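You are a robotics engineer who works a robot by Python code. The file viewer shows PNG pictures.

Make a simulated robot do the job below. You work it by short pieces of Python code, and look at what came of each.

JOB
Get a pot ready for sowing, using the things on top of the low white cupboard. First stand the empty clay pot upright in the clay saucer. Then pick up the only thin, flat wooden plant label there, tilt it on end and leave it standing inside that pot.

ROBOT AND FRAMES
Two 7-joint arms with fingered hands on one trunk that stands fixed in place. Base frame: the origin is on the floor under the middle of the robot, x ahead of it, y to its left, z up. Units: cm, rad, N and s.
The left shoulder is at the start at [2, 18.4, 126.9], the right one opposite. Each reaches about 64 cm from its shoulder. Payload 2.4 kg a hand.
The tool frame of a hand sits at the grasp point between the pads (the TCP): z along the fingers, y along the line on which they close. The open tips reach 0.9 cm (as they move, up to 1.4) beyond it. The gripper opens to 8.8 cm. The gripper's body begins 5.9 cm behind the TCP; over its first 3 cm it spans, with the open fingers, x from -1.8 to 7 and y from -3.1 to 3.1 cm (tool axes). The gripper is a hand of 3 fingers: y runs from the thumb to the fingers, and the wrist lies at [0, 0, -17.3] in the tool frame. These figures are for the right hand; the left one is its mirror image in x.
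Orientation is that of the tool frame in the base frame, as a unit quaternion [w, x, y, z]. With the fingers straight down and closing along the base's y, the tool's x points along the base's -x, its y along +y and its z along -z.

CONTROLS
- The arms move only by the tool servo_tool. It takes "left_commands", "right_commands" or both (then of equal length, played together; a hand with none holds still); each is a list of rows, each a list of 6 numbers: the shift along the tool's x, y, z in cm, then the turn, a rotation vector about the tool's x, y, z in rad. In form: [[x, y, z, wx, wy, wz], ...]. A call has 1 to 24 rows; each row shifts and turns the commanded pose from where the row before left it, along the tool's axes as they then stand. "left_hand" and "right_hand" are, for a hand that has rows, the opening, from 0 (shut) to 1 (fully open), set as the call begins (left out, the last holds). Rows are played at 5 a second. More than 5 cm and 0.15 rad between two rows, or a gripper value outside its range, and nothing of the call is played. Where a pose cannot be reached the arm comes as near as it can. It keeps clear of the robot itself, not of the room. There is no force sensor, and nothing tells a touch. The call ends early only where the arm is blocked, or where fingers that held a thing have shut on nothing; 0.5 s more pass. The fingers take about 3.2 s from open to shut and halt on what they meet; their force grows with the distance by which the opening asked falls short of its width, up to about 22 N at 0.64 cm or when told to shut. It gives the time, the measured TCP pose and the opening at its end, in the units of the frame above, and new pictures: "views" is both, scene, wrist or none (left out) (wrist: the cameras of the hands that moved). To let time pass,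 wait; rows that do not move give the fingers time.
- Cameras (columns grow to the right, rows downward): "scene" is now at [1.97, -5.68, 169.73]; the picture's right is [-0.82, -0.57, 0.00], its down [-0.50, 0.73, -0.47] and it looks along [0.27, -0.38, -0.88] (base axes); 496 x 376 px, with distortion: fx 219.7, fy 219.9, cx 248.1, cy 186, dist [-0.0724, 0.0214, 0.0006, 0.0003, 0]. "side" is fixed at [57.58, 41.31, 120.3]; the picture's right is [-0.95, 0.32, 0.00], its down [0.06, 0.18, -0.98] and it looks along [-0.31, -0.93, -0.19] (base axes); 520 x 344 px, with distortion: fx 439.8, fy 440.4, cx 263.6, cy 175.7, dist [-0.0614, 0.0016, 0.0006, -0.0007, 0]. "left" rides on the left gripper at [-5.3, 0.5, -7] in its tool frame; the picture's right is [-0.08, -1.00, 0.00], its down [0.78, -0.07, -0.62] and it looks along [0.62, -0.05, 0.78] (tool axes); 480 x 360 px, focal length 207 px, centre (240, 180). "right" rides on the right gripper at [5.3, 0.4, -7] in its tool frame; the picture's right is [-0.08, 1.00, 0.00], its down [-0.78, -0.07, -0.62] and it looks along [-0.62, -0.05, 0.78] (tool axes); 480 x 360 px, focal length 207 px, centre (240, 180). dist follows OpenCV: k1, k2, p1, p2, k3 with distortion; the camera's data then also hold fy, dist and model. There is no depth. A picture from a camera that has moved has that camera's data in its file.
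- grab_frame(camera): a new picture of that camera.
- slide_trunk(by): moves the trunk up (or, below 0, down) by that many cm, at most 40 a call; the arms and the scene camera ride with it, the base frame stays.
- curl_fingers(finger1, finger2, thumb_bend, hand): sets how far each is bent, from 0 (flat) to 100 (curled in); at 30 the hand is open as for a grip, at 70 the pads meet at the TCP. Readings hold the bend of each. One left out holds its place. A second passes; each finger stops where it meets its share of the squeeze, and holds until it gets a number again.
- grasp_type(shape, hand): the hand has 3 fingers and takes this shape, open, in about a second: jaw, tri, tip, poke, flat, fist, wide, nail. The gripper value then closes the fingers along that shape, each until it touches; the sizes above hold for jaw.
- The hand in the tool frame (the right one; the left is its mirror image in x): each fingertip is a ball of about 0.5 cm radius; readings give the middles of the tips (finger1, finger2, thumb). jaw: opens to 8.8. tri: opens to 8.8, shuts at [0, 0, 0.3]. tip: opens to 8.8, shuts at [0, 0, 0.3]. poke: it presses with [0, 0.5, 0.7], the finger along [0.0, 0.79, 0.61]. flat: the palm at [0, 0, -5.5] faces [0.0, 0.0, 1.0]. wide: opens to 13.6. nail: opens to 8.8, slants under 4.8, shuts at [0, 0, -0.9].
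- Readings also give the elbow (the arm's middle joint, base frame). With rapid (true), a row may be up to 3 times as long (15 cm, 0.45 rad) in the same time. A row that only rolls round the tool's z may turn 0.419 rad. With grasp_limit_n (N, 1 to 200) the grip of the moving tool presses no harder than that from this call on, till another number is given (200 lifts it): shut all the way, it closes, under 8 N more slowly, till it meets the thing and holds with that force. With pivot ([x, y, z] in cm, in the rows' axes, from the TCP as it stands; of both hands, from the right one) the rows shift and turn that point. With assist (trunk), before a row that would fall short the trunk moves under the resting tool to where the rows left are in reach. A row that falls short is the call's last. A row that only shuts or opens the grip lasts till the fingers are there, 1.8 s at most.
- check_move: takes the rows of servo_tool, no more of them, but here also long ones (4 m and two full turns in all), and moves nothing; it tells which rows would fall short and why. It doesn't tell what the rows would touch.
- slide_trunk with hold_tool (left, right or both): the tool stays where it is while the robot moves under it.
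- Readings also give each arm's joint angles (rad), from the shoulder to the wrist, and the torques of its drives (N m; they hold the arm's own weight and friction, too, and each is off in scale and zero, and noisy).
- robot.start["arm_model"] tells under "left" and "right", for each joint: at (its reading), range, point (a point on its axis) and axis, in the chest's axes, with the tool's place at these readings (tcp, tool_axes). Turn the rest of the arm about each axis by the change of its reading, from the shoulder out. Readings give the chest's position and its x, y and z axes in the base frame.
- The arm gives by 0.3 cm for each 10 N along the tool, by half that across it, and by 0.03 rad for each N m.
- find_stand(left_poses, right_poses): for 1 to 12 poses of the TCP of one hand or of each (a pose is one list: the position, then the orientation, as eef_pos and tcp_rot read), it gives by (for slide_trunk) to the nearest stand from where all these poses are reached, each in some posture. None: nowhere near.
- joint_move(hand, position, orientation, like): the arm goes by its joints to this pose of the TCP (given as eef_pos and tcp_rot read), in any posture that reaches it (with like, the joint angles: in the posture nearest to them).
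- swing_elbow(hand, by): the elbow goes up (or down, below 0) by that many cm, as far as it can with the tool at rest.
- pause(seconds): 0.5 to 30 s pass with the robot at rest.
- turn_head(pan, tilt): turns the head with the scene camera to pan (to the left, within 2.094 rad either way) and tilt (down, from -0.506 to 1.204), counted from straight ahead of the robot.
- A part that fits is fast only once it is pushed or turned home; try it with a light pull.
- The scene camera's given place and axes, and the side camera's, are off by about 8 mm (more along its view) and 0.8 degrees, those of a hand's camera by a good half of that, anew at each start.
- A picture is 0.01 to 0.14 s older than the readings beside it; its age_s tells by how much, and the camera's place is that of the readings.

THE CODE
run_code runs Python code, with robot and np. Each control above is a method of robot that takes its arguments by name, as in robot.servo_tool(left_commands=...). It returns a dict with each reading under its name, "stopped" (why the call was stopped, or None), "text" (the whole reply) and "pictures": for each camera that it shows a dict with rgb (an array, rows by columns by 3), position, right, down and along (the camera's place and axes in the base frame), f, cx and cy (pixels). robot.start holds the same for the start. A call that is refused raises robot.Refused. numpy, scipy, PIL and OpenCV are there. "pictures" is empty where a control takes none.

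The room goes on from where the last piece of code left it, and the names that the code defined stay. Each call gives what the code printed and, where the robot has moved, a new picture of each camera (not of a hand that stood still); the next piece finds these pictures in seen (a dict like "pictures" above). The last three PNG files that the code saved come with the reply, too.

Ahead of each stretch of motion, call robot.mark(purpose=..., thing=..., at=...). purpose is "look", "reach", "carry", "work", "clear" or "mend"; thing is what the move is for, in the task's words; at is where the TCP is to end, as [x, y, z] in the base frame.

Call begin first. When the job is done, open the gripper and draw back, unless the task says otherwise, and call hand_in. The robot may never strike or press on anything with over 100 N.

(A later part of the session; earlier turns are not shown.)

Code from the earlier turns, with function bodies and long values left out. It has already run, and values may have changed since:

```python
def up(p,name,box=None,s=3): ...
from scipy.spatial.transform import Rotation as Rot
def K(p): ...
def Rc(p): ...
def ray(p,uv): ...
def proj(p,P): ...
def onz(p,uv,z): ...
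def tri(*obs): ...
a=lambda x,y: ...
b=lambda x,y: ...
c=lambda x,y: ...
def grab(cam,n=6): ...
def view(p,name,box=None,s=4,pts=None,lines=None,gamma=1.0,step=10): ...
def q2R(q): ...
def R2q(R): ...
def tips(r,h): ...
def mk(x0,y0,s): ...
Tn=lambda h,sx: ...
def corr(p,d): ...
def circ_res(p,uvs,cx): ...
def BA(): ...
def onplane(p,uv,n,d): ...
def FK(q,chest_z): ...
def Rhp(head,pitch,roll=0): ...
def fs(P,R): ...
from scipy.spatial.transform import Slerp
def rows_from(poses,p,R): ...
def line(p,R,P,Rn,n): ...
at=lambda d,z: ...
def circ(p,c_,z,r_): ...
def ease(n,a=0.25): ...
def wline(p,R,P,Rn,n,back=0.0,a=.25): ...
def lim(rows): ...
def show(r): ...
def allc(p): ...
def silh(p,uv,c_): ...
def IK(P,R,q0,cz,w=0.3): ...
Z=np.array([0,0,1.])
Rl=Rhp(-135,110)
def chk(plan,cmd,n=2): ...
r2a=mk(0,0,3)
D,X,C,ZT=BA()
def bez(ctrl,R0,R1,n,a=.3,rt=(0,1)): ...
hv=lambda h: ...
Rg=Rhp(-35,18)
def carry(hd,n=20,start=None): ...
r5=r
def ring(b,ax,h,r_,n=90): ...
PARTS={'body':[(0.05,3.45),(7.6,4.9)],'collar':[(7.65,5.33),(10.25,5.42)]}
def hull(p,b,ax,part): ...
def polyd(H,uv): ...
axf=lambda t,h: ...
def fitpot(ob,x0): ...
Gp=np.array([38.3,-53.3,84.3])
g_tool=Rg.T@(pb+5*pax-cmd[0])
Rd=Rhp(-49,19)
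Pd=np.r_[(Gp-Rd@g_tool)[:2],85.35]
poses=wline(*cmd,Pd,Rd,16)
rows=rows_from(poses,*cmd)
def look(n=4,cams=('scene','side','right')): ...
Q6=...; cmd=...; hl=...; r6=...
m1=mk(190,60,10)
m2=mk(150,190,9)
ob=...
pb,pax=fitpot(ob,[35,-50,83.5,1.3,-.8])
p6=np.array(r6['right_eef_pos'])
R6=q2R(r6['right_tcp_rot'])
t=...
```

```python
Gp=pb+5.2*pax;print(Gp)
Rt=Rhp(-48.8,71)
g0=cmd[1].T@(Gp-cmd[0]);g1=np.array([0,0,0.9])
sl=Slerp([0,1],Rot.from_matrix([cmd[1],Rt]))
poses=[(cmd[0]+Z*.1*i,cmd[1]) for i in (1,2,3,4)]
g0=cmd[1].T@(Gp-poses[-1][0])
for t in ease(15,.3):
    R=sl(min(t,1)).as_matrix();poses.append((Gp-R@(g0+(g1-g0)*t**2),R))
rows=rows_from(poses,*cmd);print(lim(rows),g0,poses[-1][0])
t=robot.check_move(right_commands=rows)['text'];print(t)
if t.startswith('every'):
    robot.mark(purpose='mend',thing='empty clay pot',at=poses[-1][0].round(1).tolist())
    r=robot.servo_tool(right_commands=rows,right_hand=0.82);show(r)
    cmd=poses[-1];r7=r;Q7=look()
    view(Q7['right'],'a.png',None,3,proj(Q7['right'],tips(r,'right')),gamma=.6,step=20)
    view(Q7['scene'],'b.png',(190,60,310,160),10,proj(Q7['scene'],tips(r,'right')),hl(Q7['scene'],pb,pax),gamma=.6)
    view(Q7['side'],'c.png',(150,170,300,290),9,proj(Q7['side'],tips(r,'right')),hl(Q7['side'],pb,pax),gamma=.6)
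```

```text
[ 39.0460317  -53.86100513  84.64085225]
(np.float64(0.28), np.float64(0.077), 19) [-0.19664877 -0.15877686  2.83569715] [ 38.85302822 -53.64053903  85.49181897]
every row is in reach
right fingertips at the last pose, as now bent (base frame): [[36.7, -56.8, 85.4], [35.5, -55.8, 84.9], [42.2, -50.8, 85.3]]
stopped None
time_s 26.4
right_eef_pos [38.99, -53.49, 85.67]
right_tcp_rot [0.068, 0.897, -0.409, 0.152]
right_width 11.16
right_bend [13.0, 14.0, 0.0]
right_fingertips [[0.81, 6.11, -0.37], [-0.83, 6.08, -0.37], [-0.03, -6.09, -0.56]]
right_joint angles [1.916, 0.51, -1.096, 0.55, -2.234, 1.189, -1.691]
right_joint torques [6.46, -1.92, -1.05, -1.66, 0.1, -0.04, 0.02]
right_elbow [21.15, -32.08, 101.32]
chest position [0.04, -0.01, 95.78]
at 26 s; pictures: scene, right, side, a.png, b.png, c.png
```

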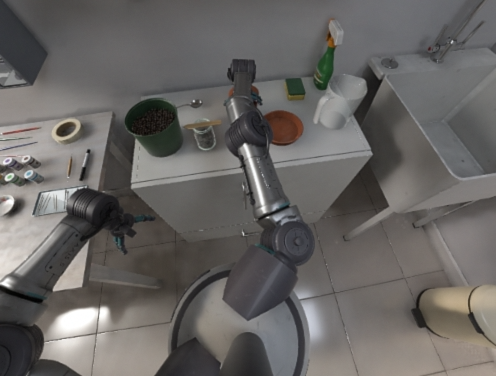

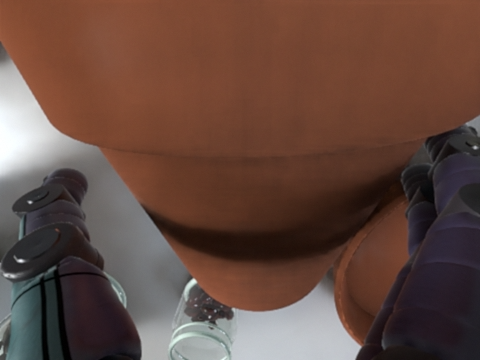

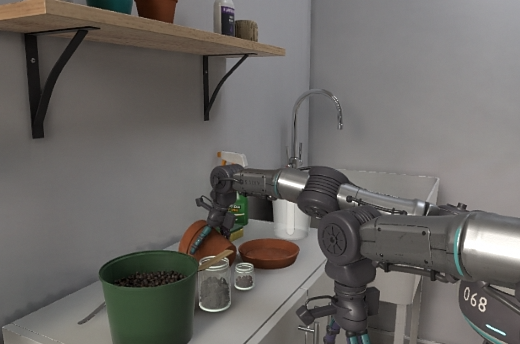

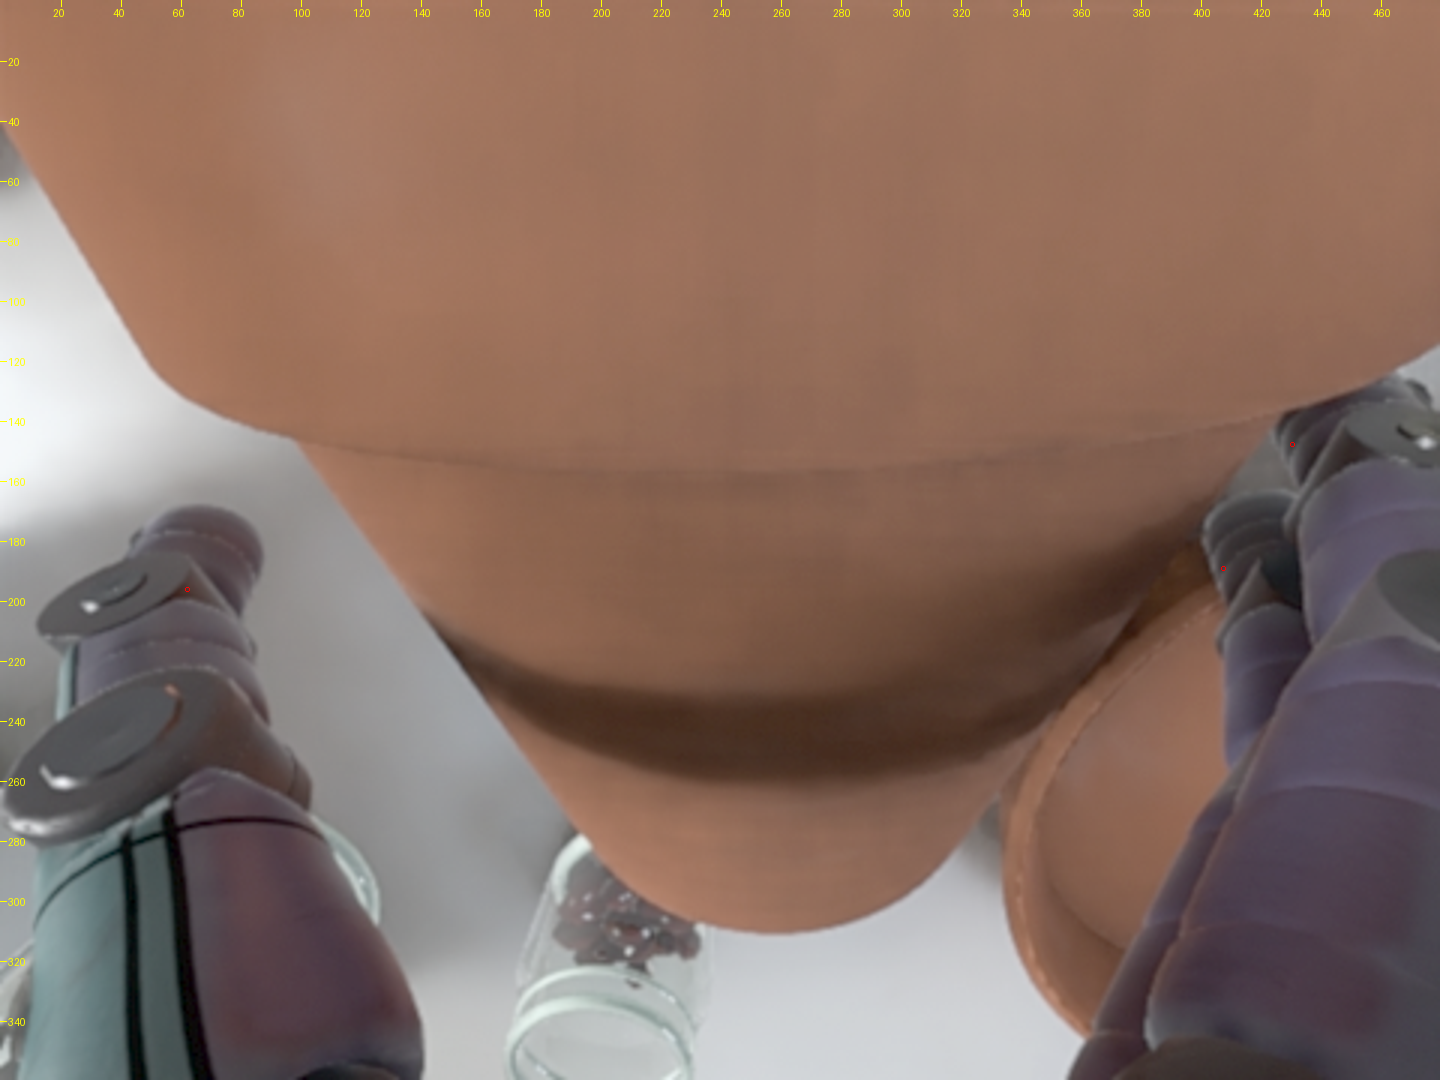

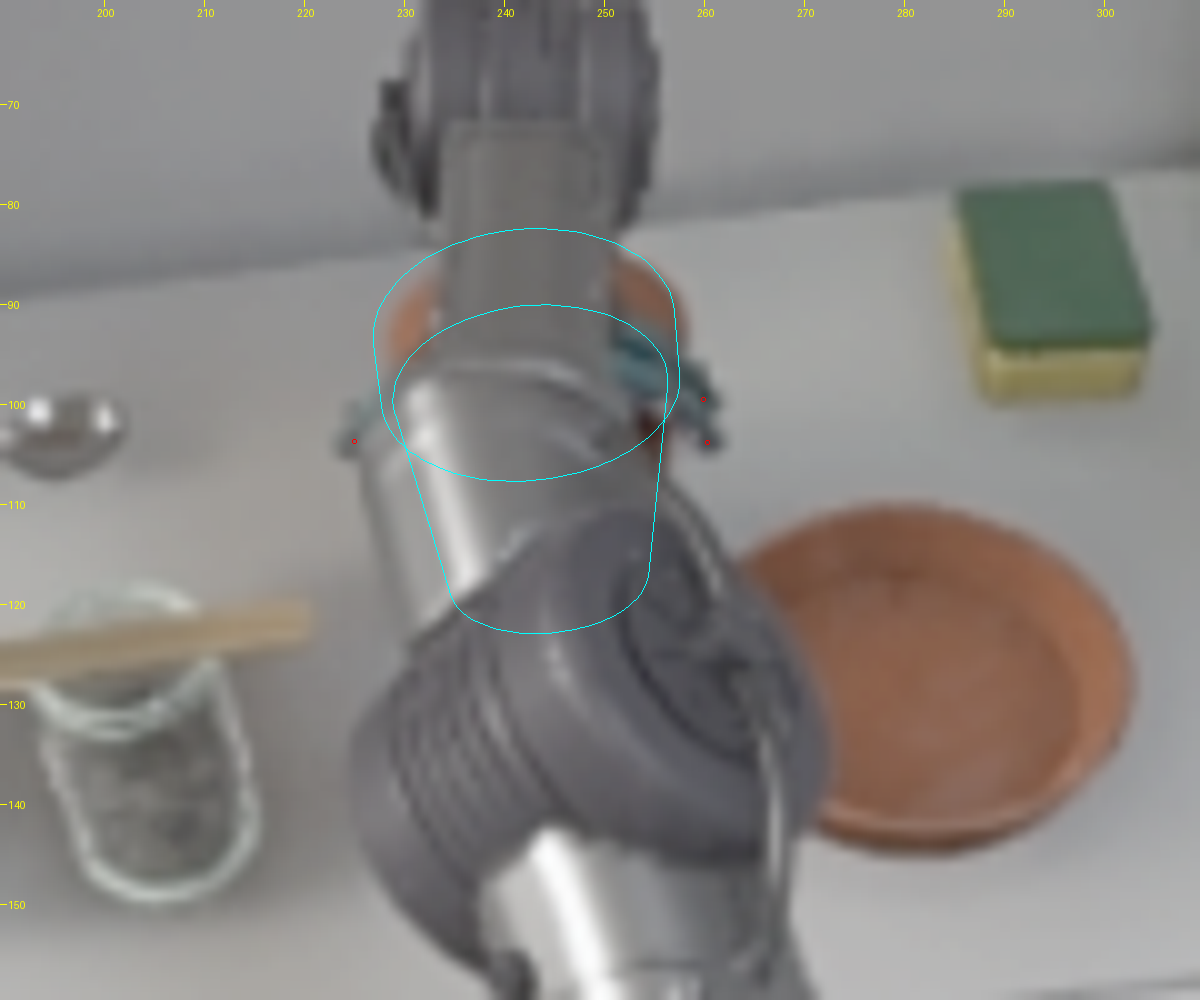

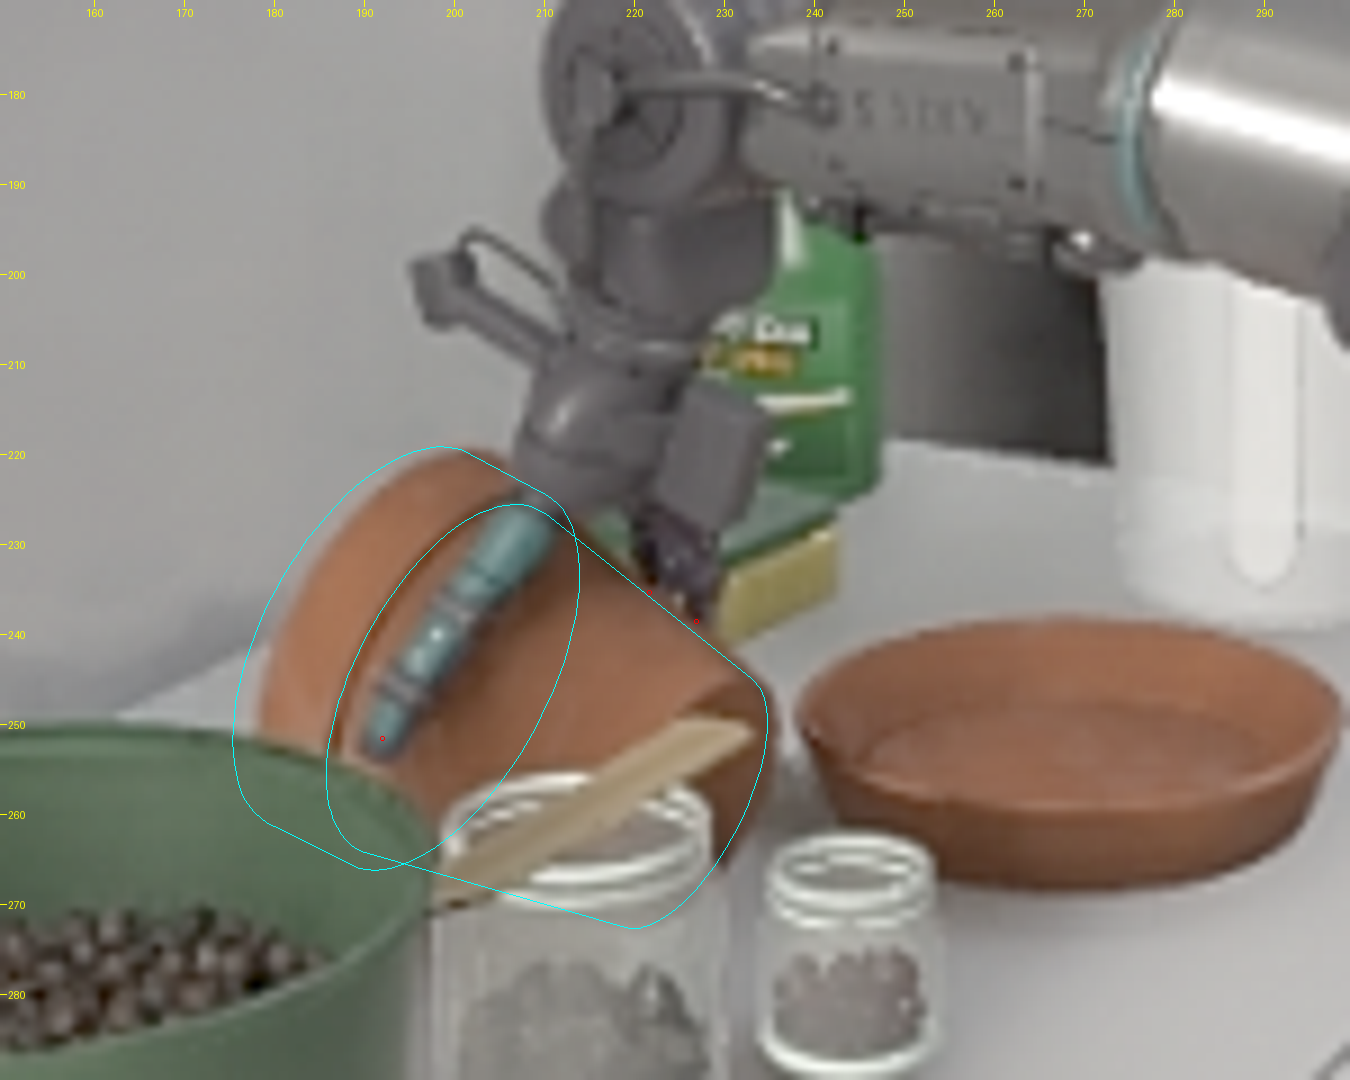

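```python
m2=mk(150,170,9)
ob=[(Q7['right'],'body',[r2a(*q) for q in [(320,472),(450,648),(590,843),(680,915),(780,935),(880,908),(945,858),(1110,645),(1250,445)]],3),
(Q7['right'],'collar',[r2a(*q) for q in [(10,140),(140,352),(220,420),(500,465),(750,472),(1000,455),(1250,418),(1430,350)]],6),
(Q7['side'],'collar',[m2(*q) for q in [(256,700),(282,615),(345,520),(410,465),(465,449)]],.7),
(Q7['side'],'body',[m2(*q) for q in [(620,575),(750,668),(777,740),(740,845)]],.7),
(Q7['scene'],'collar',[m1(*q) for q in [(385,345),(410,290),(650,270),(689,325)]],1)]
pb,pax=fitpot(ob,[35,-50,83.5,1.3,-.8])
p7=np.array(r7['right_eef_pos']);R7=q2R(r7['right_tcp_rot'])
def tipinfo(r,pb,pax):
    R=q2R(r['right_tcp_rot'])
    for t in tips(r,'right'):
        w=t-pb;h=w@pax;rad=w-h*pax;upv=np.cross(R[:,1],pax);print('tip h',h.round(2),'r',np.linalg.norm(rad).round(2),'off',(rad@upv).round(2))
tipinfo(r7,pb,pax)
print('G in tool',(R7.T@(pb+5.2*pax-p7)).round(2),'axis in tool',(R7.T@pax).round(3))
print(Rot.from_matrix(cmd[1].T@R7).as_rotvec(),p7-cmd[0])
```

```text
base [ 35.4  -50.43  83.33] tilt 76.9 head -50.2 rms 0.85 lowest [ 40.99 -57.04  79.87] max normal 71.95
tip h 5.94 r 5.55 off 1.67
tip h 4.31 r 5.51 off 1.5
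tip h 4.85 r 7.11 off 1.77
G in tool [-0.    0.8   1.23] axis in tool [0.994 0.019 0.106]
[0.00107513 0.00304127 0.0040638 ] [0.13697178 0.15053903 0.17818103]
at 26 s; pictures: none, as the robot has not moved
```

```python
cmd=(cmd[0]+np.array([.12,.12,.14]),cmd[1])
Gp=pb+5.2*pax
Rt=Rhp(-50,71.5);Pt=Gp-Rt@np.array([0,0.05,0.5])
poses=line(*cmd,Pt,Rt,3)+[(Pt,Rt)]*7
rows=rows_from(poses,*cmd)
t=robot.check_move(right_commands=rows)['text'];print(t)
if t.startswith('every'):
    robot.mark(purpose='mend',thing='empty clay pot',at=Pt.round(1).tolist())
    r=robot.servo_tool(right_commands=rows,right_hand=0.0,grasp_limit_n=200);show(r);print(r['text'])
    cmd=poses[-1];r8=r;Q8=look()
    view(Q8['right'],'a.png',None,3,proj(Q8['right'],tips(r,'right')),hl(Q8['right'],pb,pax),gamma=.6,step=20)
    view(Q8['side'],'c.png',(150,170,300,290),9,proj(Q8['side'],tips(r,'right')),hl(Q8['side'],pb,pax),gamma=.6)
```

```text
every row is in reach
right fingertips at the last pose, as now bent (base frame): [[34.3, -58.6, 85.6], [33.3, -57.5, 85.1], [43.1, -50.2, 85.4]]
stopped None
time_s 28.5
right_eef_pos [38.62, -54.18, 85.07]
right_tcp_rot [0.066, 0.895, -0.417, 0.147]
right_width 8.21
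right_bend [33.0, 35.0, 32.0]
right_fingertips [[0.75, 4.65, 0.43], [-0.79, 4.26, 0.41], [-0.01, -4.93, 0.24]]
right_joint angles [1.885, 0.555, -1.093, 0.483, -2.229, 1.21, -1.663]
right_joint torques [6.48, -0.56, -1.57, -1.23, -0.3, -0.35, -0.03]
right_elbow [20.52, -32.9, 100.48]
chest position [0.03, 0.03, 95.78]
time_s: 28.5
left_eef_pos: [32.52, -1.09, 87.09]
left_tcp_rot: [0.0, 0.0, 1.0, 0.0]
left_width: 8.78
left_shape: jaw
left_bend: [30.0, 30.0, 30.0]
left_fingertips: [[-0.79, 4.87, 0.27], [0.76, 4.93, 0.35], [0.09, -4.99, 0.33]]
left_joint angles: [2.086, 0.124, 1.253, 1.499, 2.105, 1.391, -0.326]
left_joint torques: [7.87, 1.3, 1.33, -1.8, -0.06, 0.01, 0.0]
left_elbow: [23.44, 18.97, 106.98]
right_eef_pos: [38.62, -54.18, 85.07]
right_tcp_rot: [0.066, 0.895, -0.417, 0.147]
right_width: 8.21
right_shape: wide
right_bend: [33.0, 35.0, 32.0]
right_fingertips: [[0.75, 4.65, 0.43], [-0.79, 4.26, 0.41], [-0.01, -4.93, 0.24]]
right_joint angles: [1.885, 0.555, -1.093, 0.483, -2.229, 1.21, -1.663]
right_joint torques: [6.48, -0.56, -1.57, -1.23, -0.3, -0.35, -0.03]
right_elbow: [20.52, -32.9, 100.48]
right joints allow a turn about the tool's z of: [4.712, -1.396]
trunk travel left (down, up): [-17.2, 65.8]
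chest position: [0.03, 0.03, 95.78]
chest axes: [[1.0, 0.0001, -0.0002], [-0.0001, 1.0, -0.0002], [0.0002, 0.0002, 1.0]]
head pan, tilt: [-0.965, 1.086]
at 29 s; pictures: scene, right, side, a.png, c.png
```

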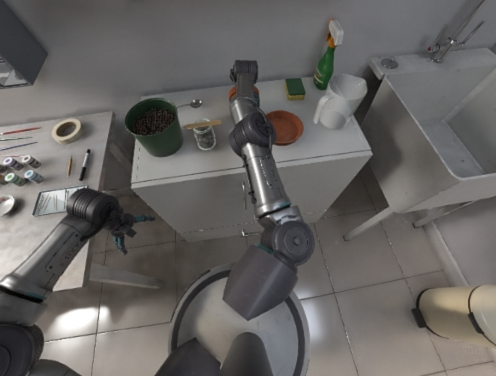

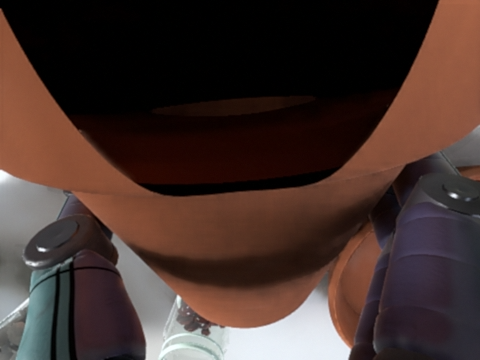

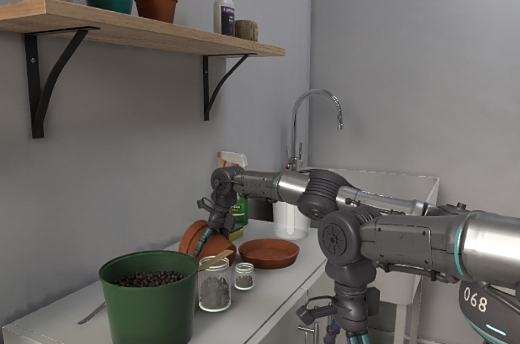

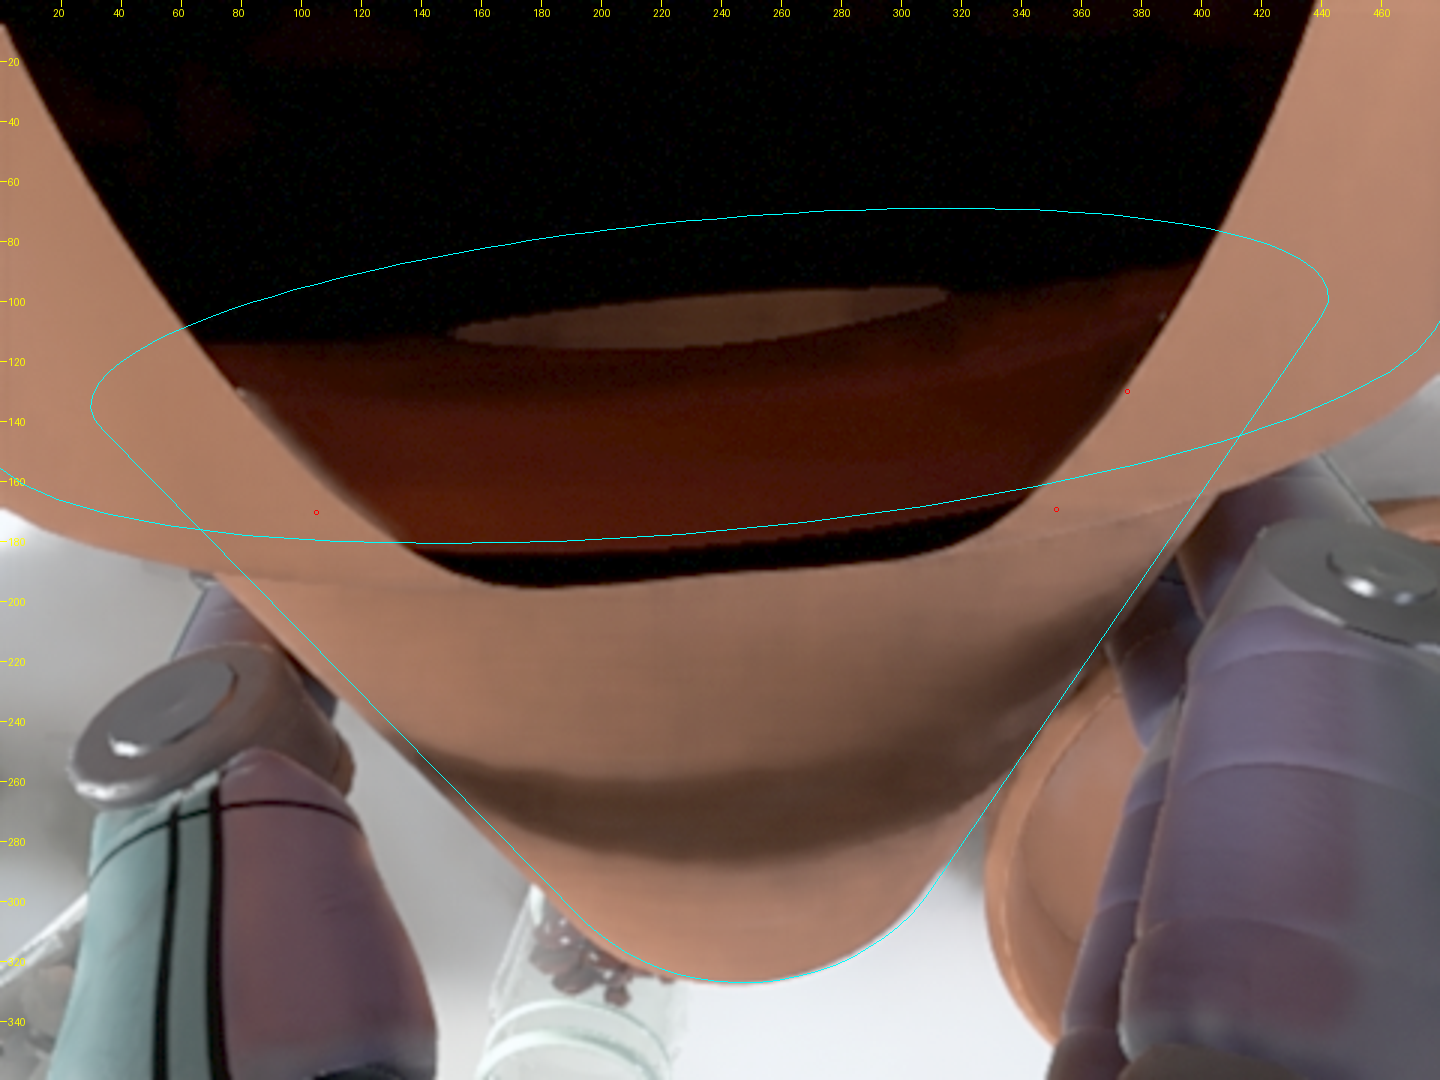

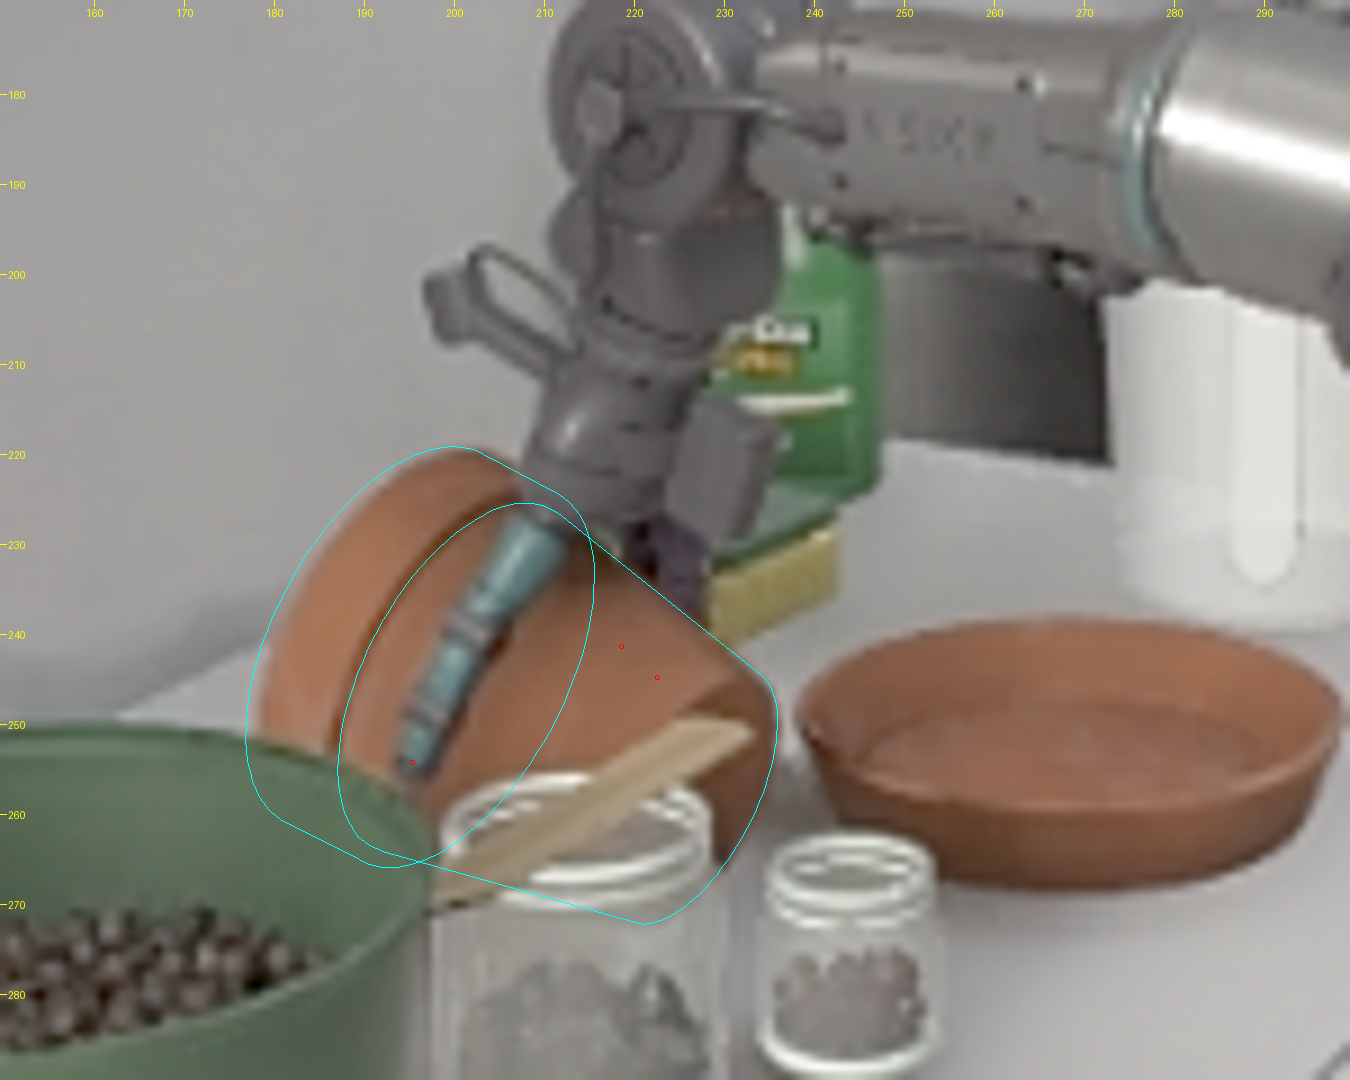

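```python
E=ring(pb,pax,0.0,3.45);E=E[np.argmin(E[:,2])]
pb_t=cmd[1].T@(pb-cmd[0]);pax_t=cmd[1].T@pax
poses=[]
for t in ease(11,.3):
    dR=Rot.from_rotvec(cmd[1][:,1]*np.radians(35)*t).as_matrix()
    poses.append((E+dR@(cmd[0]-E)+Z*0.6*t+hv(-50)*1.0*t,dR@cmd[1]))
print(poses[-1][0],poses[-1][1][:,2])
rows=rows_from(poses,*cmd)
t=robot.check_move(right_commands=rows)['text'];print(t)
if t.startswith('every') and poses[-1][1][2,2]>-0.7:
    robot.mark(purpose='mend',thing='empty clay pot',at=poses[-1][0].round(1).tolist())
    r=robot.servo_tool(right_commands=rows);show(r)
    cmd=poses[-1];r9=r;Q9=look()
    b_,a_=cmd[0]+cmd[1]@pb_t,cmd[1]@pax_t
    view(Q9['right'],'a.png',None,3,proj(Q9['right'],tips(r,'right')),hl(Q9['right'],b_,a_),gamma=.6,step=20)
    view(Q9['side'],'c.png',(170,170,320,290),9,proj(Q9['side'],tips(r,'right')),hl(Q9['side'],b_,a_),gamma=.6)
```

```text
[ 36.9020606  -52.15501209  87.0428692 ] [ 0.51670923 -0.61579008 -0.59482279]
every row is in reach
right fingertips at the last pose, as now bent (base frame): [[33.8, -55.8, 87.4], [33.5, -54.9, 86.1], [40.8, -49.2, 86.9]]
stopped None
time_s 31.1
right_eef_pos [36.88, -52.25, 86.96]
right_tcp_rot [0.188, 0.809, -0.378, 0.409]
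right_width 8.14
right_bend [33.0, 36.0, 32.0]
right_fingertips [[0.75, 4.65, 0.43], [-0.79, 4.26, 0.41], [-0.01, -4.93, 0.24]]
right_joint angles [2.688, 0.663, -0.433, 1.67, -2.22, -0.389, -2.63]
right_joint torques [6.2, -6.66, 1.43, -4.29, -0.29, -0.41, 0.01]
right_elbow [12.32, -33.88, 111.43]
chest position [0.13, -0.1, 95.81]
at 31 s; pictures: scene, right, side, a.png, c.png
```

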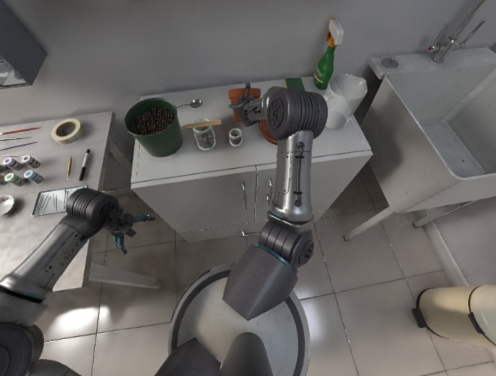

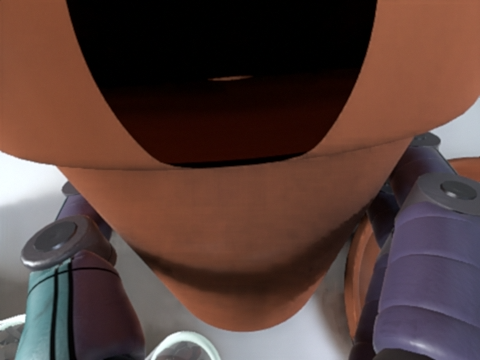

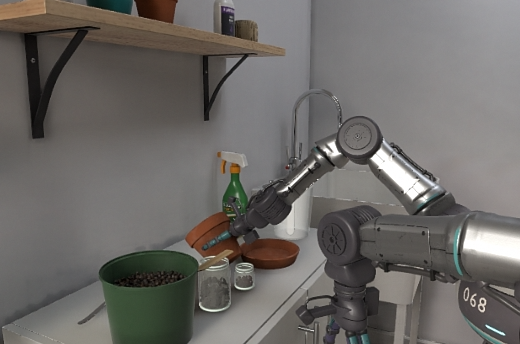

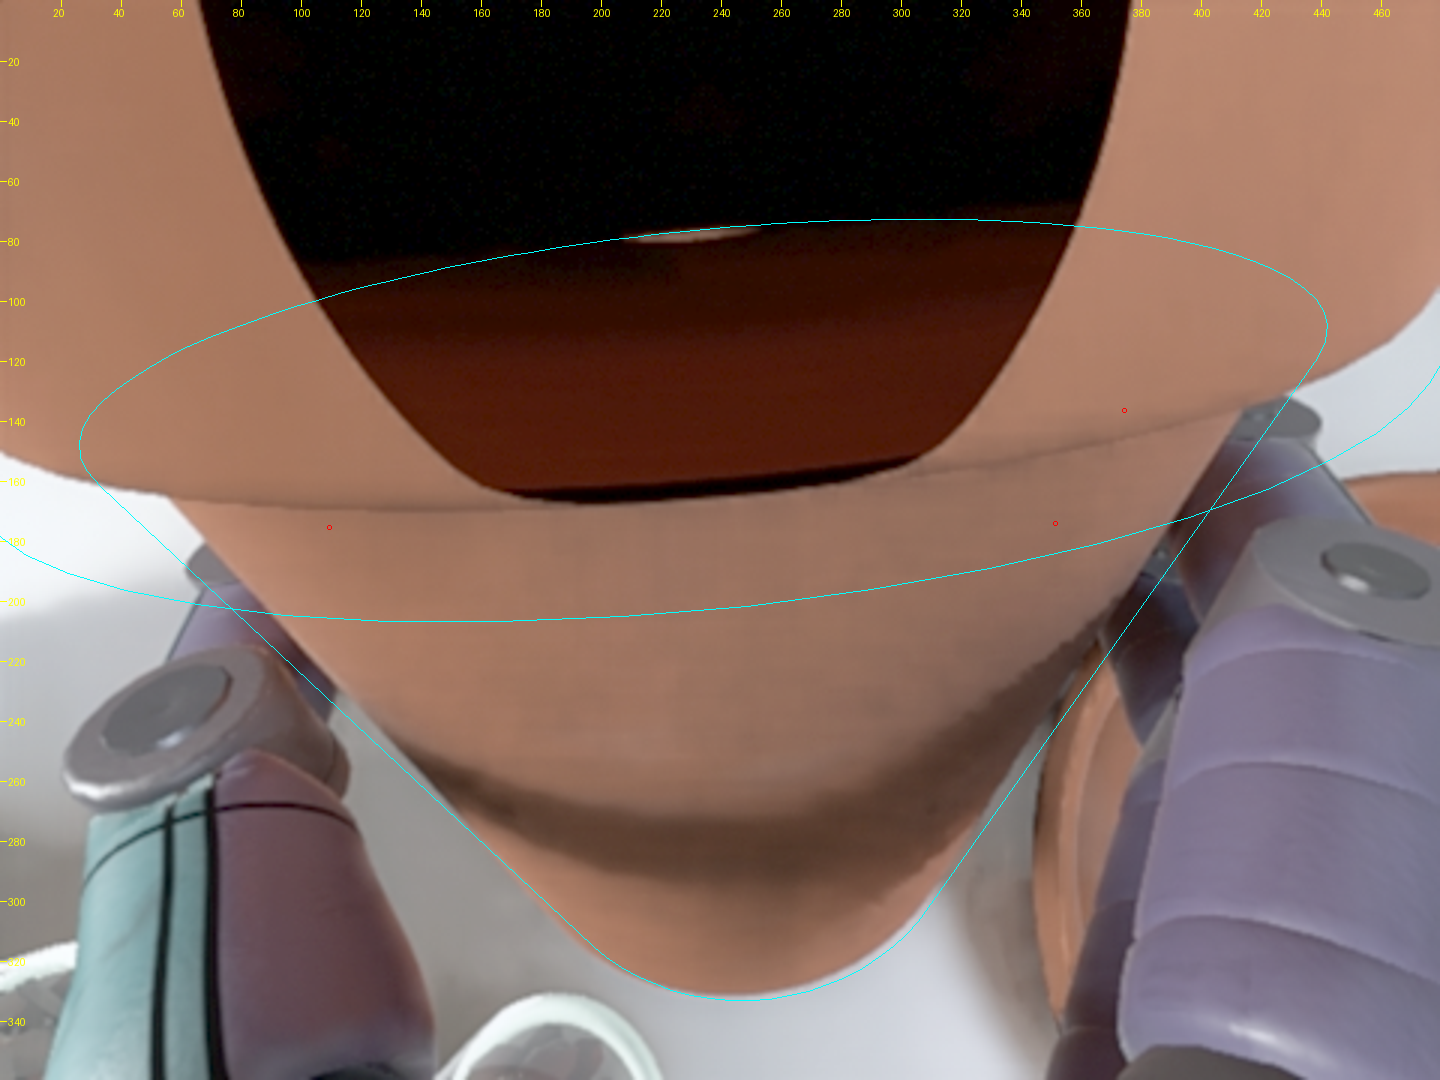

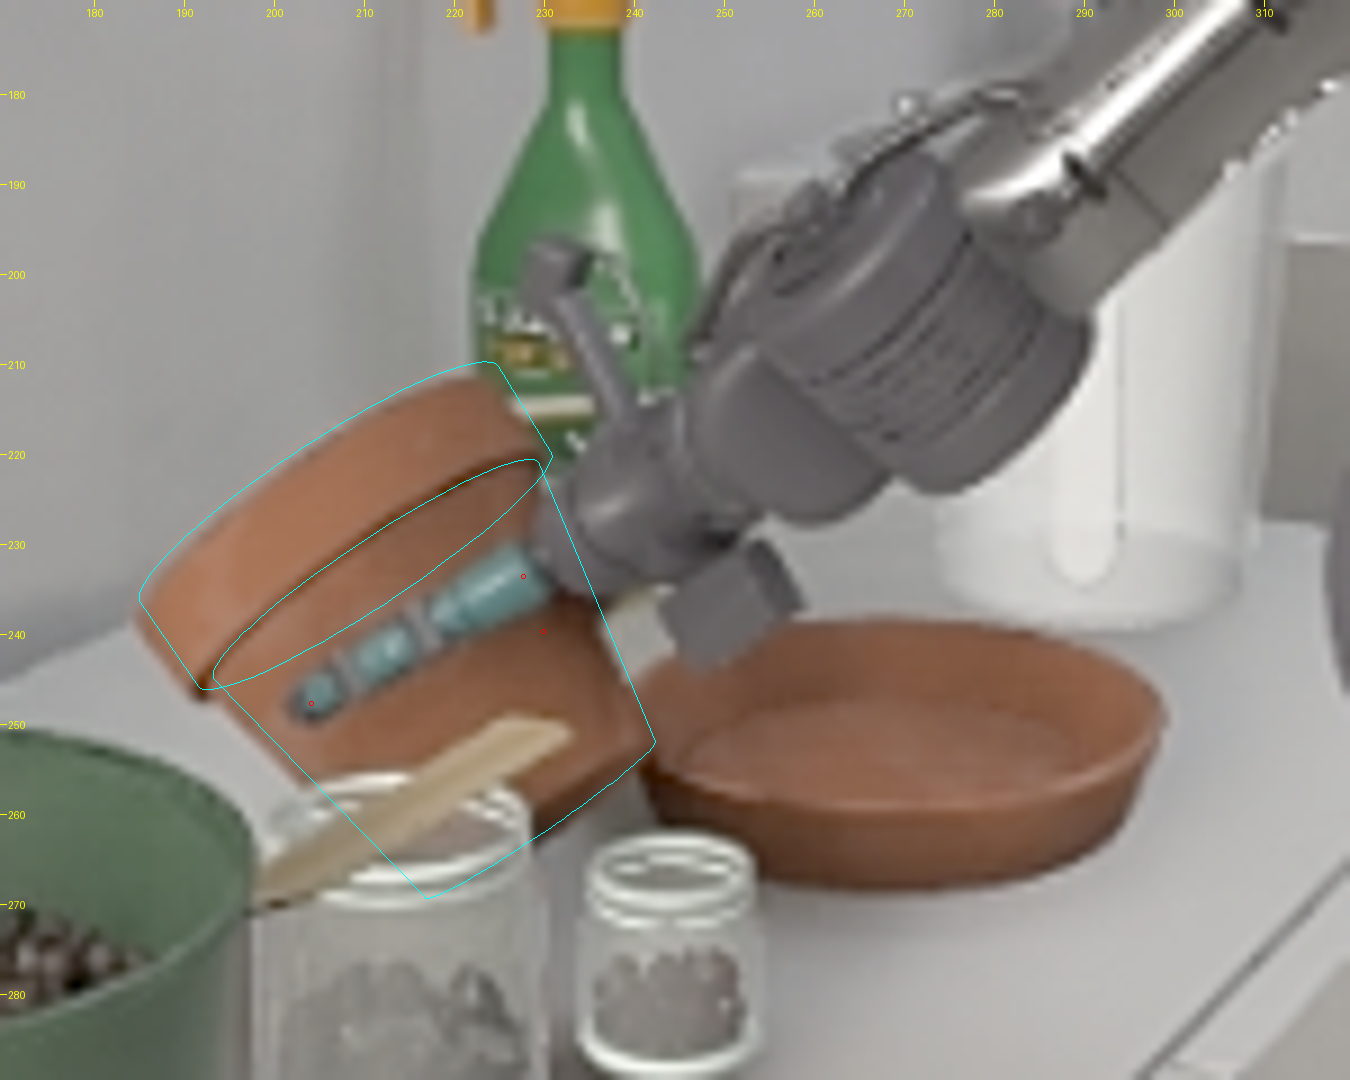

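```python
m2=mk(170,170,9)
ob=[(Q9['right'],'body',[r2a(*q) for q in [(185,518),(330,680),(480,838),(620,963),(730,994),(850,962),(930,885),(1050,700),(1220,440)]],3),
(Q9['right'],'collar',[r2a(*q) for q in [(10,455),(150,495),(400,511),(750,497),(1000,460),(1250,398),(1400,335)]],8),
(Q9['side'],'collar',[m2(*q) for q in [(133,620),(165,665),(190,550),(300,462),(400,400),(480,378)]],.7),
(Q9['side'],'body',[m2(*q) for q in [(240,725),(290,778),(580,800),(645,742)]],.7)]
pb,pax=fitpot(ob,np.r_[b_,.75,-.87]);tipinfo(r9,pb,pax)
pb_t=cmd[1].T@(pb-cmd[0]);pax_t=cmd[1].T@pax;print(pb_t,pax_t)
SC=np.array([23.9,-55.1,0])
for hd in [-74,-80,-86]:
    Rs=Rhp(hd,8);Pe=SC+0.8*hv(hd)+87.8*Z
    mid=bez([cmd[0],cmd[0]+np.array([0,-.5,4.6]),Pe+np.array([1,0,3.4]),Pe+3.2*Z,Pe],cmd[1],Rs,16,rt=(0,.85))
    Rf=Rhp(hd,4);Pf=SC-0.8*hv(hd)+86.1*Z
    pl=mid+[(Pf,Rf),(Pf-2.5*hv(hd)+.5*Z,Rf),(Pf-3*hv(hd)+7*Z,Rhp(hd,20))]
    pl+=line(*pl[-1],np.array([36.5,-41,95]),Rl,5)
    print(hd,robot.check_move(right_commands=rows_from(pl,*cmd))['text'].split('\n')[0])
for P,R in mid:
    rg=ring(P+R@pb_t,R@pax_t,0,3.45);d=np.linalg.norm(rg[:,:2]-SC[:2],axis=1)
    print(P.round(1),'clear of rim',np.hypot(d-7.25,rg[:,2]-82.55).min().round(2)-.25,'jar',np.hypot(np.maximum(0,np.linalg.norm(rg[:,:2]-C['sjar'][:2],axis=1)-2.1),np.maximum(0,rg[:,2]-84.5)).min().round(2))
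```

```text
base [ 34.89 -49.81  82.83] tilt 44.1 head -49.4 rms 0.93 lowest [ 36.43 -51.79  80.47] max normal 70.9
tip h 5.9 r 4.75 off 0.28
tip h 4.38 r 4.33 off 0.1
tip h 5.23 r 4.86 off 0.37
[-5.22172698  0.03458044  0.01839843] [ 0.99122524 -0.00785819  0.13194989]
-74 every row is in reach
-80 every row is in reach
-86 every row is in reach
[ 36.9 -52.2  87.4] clear of rim 1.5 jar 2.94
[ 36.7 -52.3  88. ] clear of rim 1.58 jar 3.16
[ 36.2 -52.5  88.7] clear of rim 1.55 jar 3.5
[ 35.3 -52.8  89.4] clear of rim 1.41 jar 3.93
[ 34.1 -53.2  89.9] clear of rim 1.25 jar 4.43
[ 32.9 -53.6  90.3] clear of rim 1.18 jar 4.99
[ 31.7 -54.   90.5] clear of rim 1.24 jar 5.63
[ 30.4 -54.3  90.7] clear of rim 1.41 jar 6.35
[ 29.1 -54.7  90.8] clear of rim 1.7 jar 7.16
[ 27.8 -55.   90.8] clear of rim 2.11 jar 8.04
[ 26.5 -55.3  90.6] clear of rim 2.64 jar 8.96
[ 25.3 -55.6  90.3] clear of rim 3.19 jar 9.89
[ 24.3 -55.8  89.6] clear of rim 3.5 jar 10.53
[ 24.  -55.9  88.8] clear of rim 3.55 jar 10.76
[ 24.  -55.9  88.1] clear of rim 3.5 jar 10.8
[ 24.  -55.9  87.8] clear of rim 3.5 jar 10.8
at 31 s; pictures: scene, side
```

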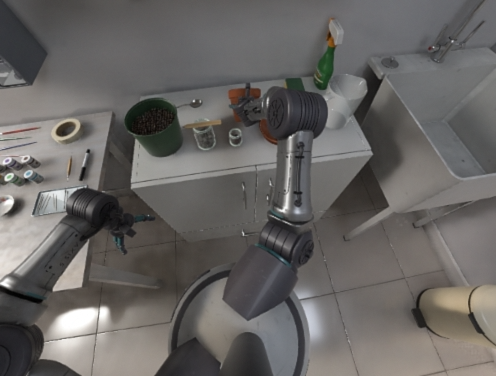

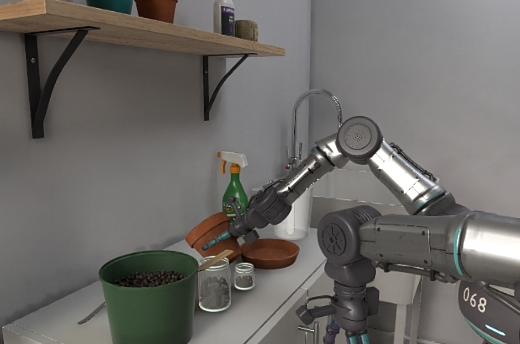

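```python
hd=-78
Rs=Rhp(hd,8);Pe=SC+0.8*hv(hd)+87.8*Z
poses=bez([cmd[0],cmd[0]+np.array([0.3,-.5,5.8]),Pe+np.array([1,0,3.8]),Pe+3.2*Z,Pe],cmd[1],Rs,18,rt=(0,.85))
rows=rows_from(poses,*cmd)
t=robot.check_move(right_commands=rows)['text'];print(t)
if t.startswith('every'):
    robot.mark(purpose='carry',thing='empty clay pot',at=[23.7,-54.4,86.1])
    r=robot.servo_tool(right_commands=rows);show(r)
    cmd=poses[-1];r10=r;Q10=look()
    b_,a_=cmd[0]+cmd[1]@pb_t,cmd[1]@pax_t
    view(Q10['right'],'a.png',None,3,proj(Q10['right'],tips(r,'right')),hl(Q10['right'],b_,a_),gamma=.6,step=20)
    view(Q10['scene'],'b.png',(230,70,350,170),10,proj(Q10['scene'],tips(r,'right')),hl(Q10['scene'],b_,a_),gamma=.6)
    view(Q10['side'],'c.png',(215,180,345,280),10,proj(Q10['side'],tips(r,'right')),hl(Q10['side'],b_,a_),gamma=.6)
```

```text
every row is in reach
right fingertips at the last pose, as now bent (base frame): [[19.6, -57.4, 88.5], [19.9, -57.2, 86.9], [28.9, -55.1, 87.7]]
stopped None
time_s 35.2
right_eef_pos [23.96, -56.04, 87.74]
right_tcp_rot [0.411, 0.589, -0.474, 0.509]
right_width 8.05
right_bend [34.0, 37.0, 33.0]
right_fingertips [[0.76, 4.49, 0.33], [-0.82, 4.18, 0.41], [0.0, -5.22, 0.08]]
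right_joint angles [2.583, 0.607, -0.658, 2.059, -2.606, -1.211, -1.768]
right_joint torques [4.99, -5.58, -0.48, -2.86, -0.3, -1.31, 0.04]
right_elbow [13.56, -33.33, 110.9]
chest position [0.12, -0.07, 95.9]
at 35 s; pictures: scene, right, side, a.png, b.png, c.png
```

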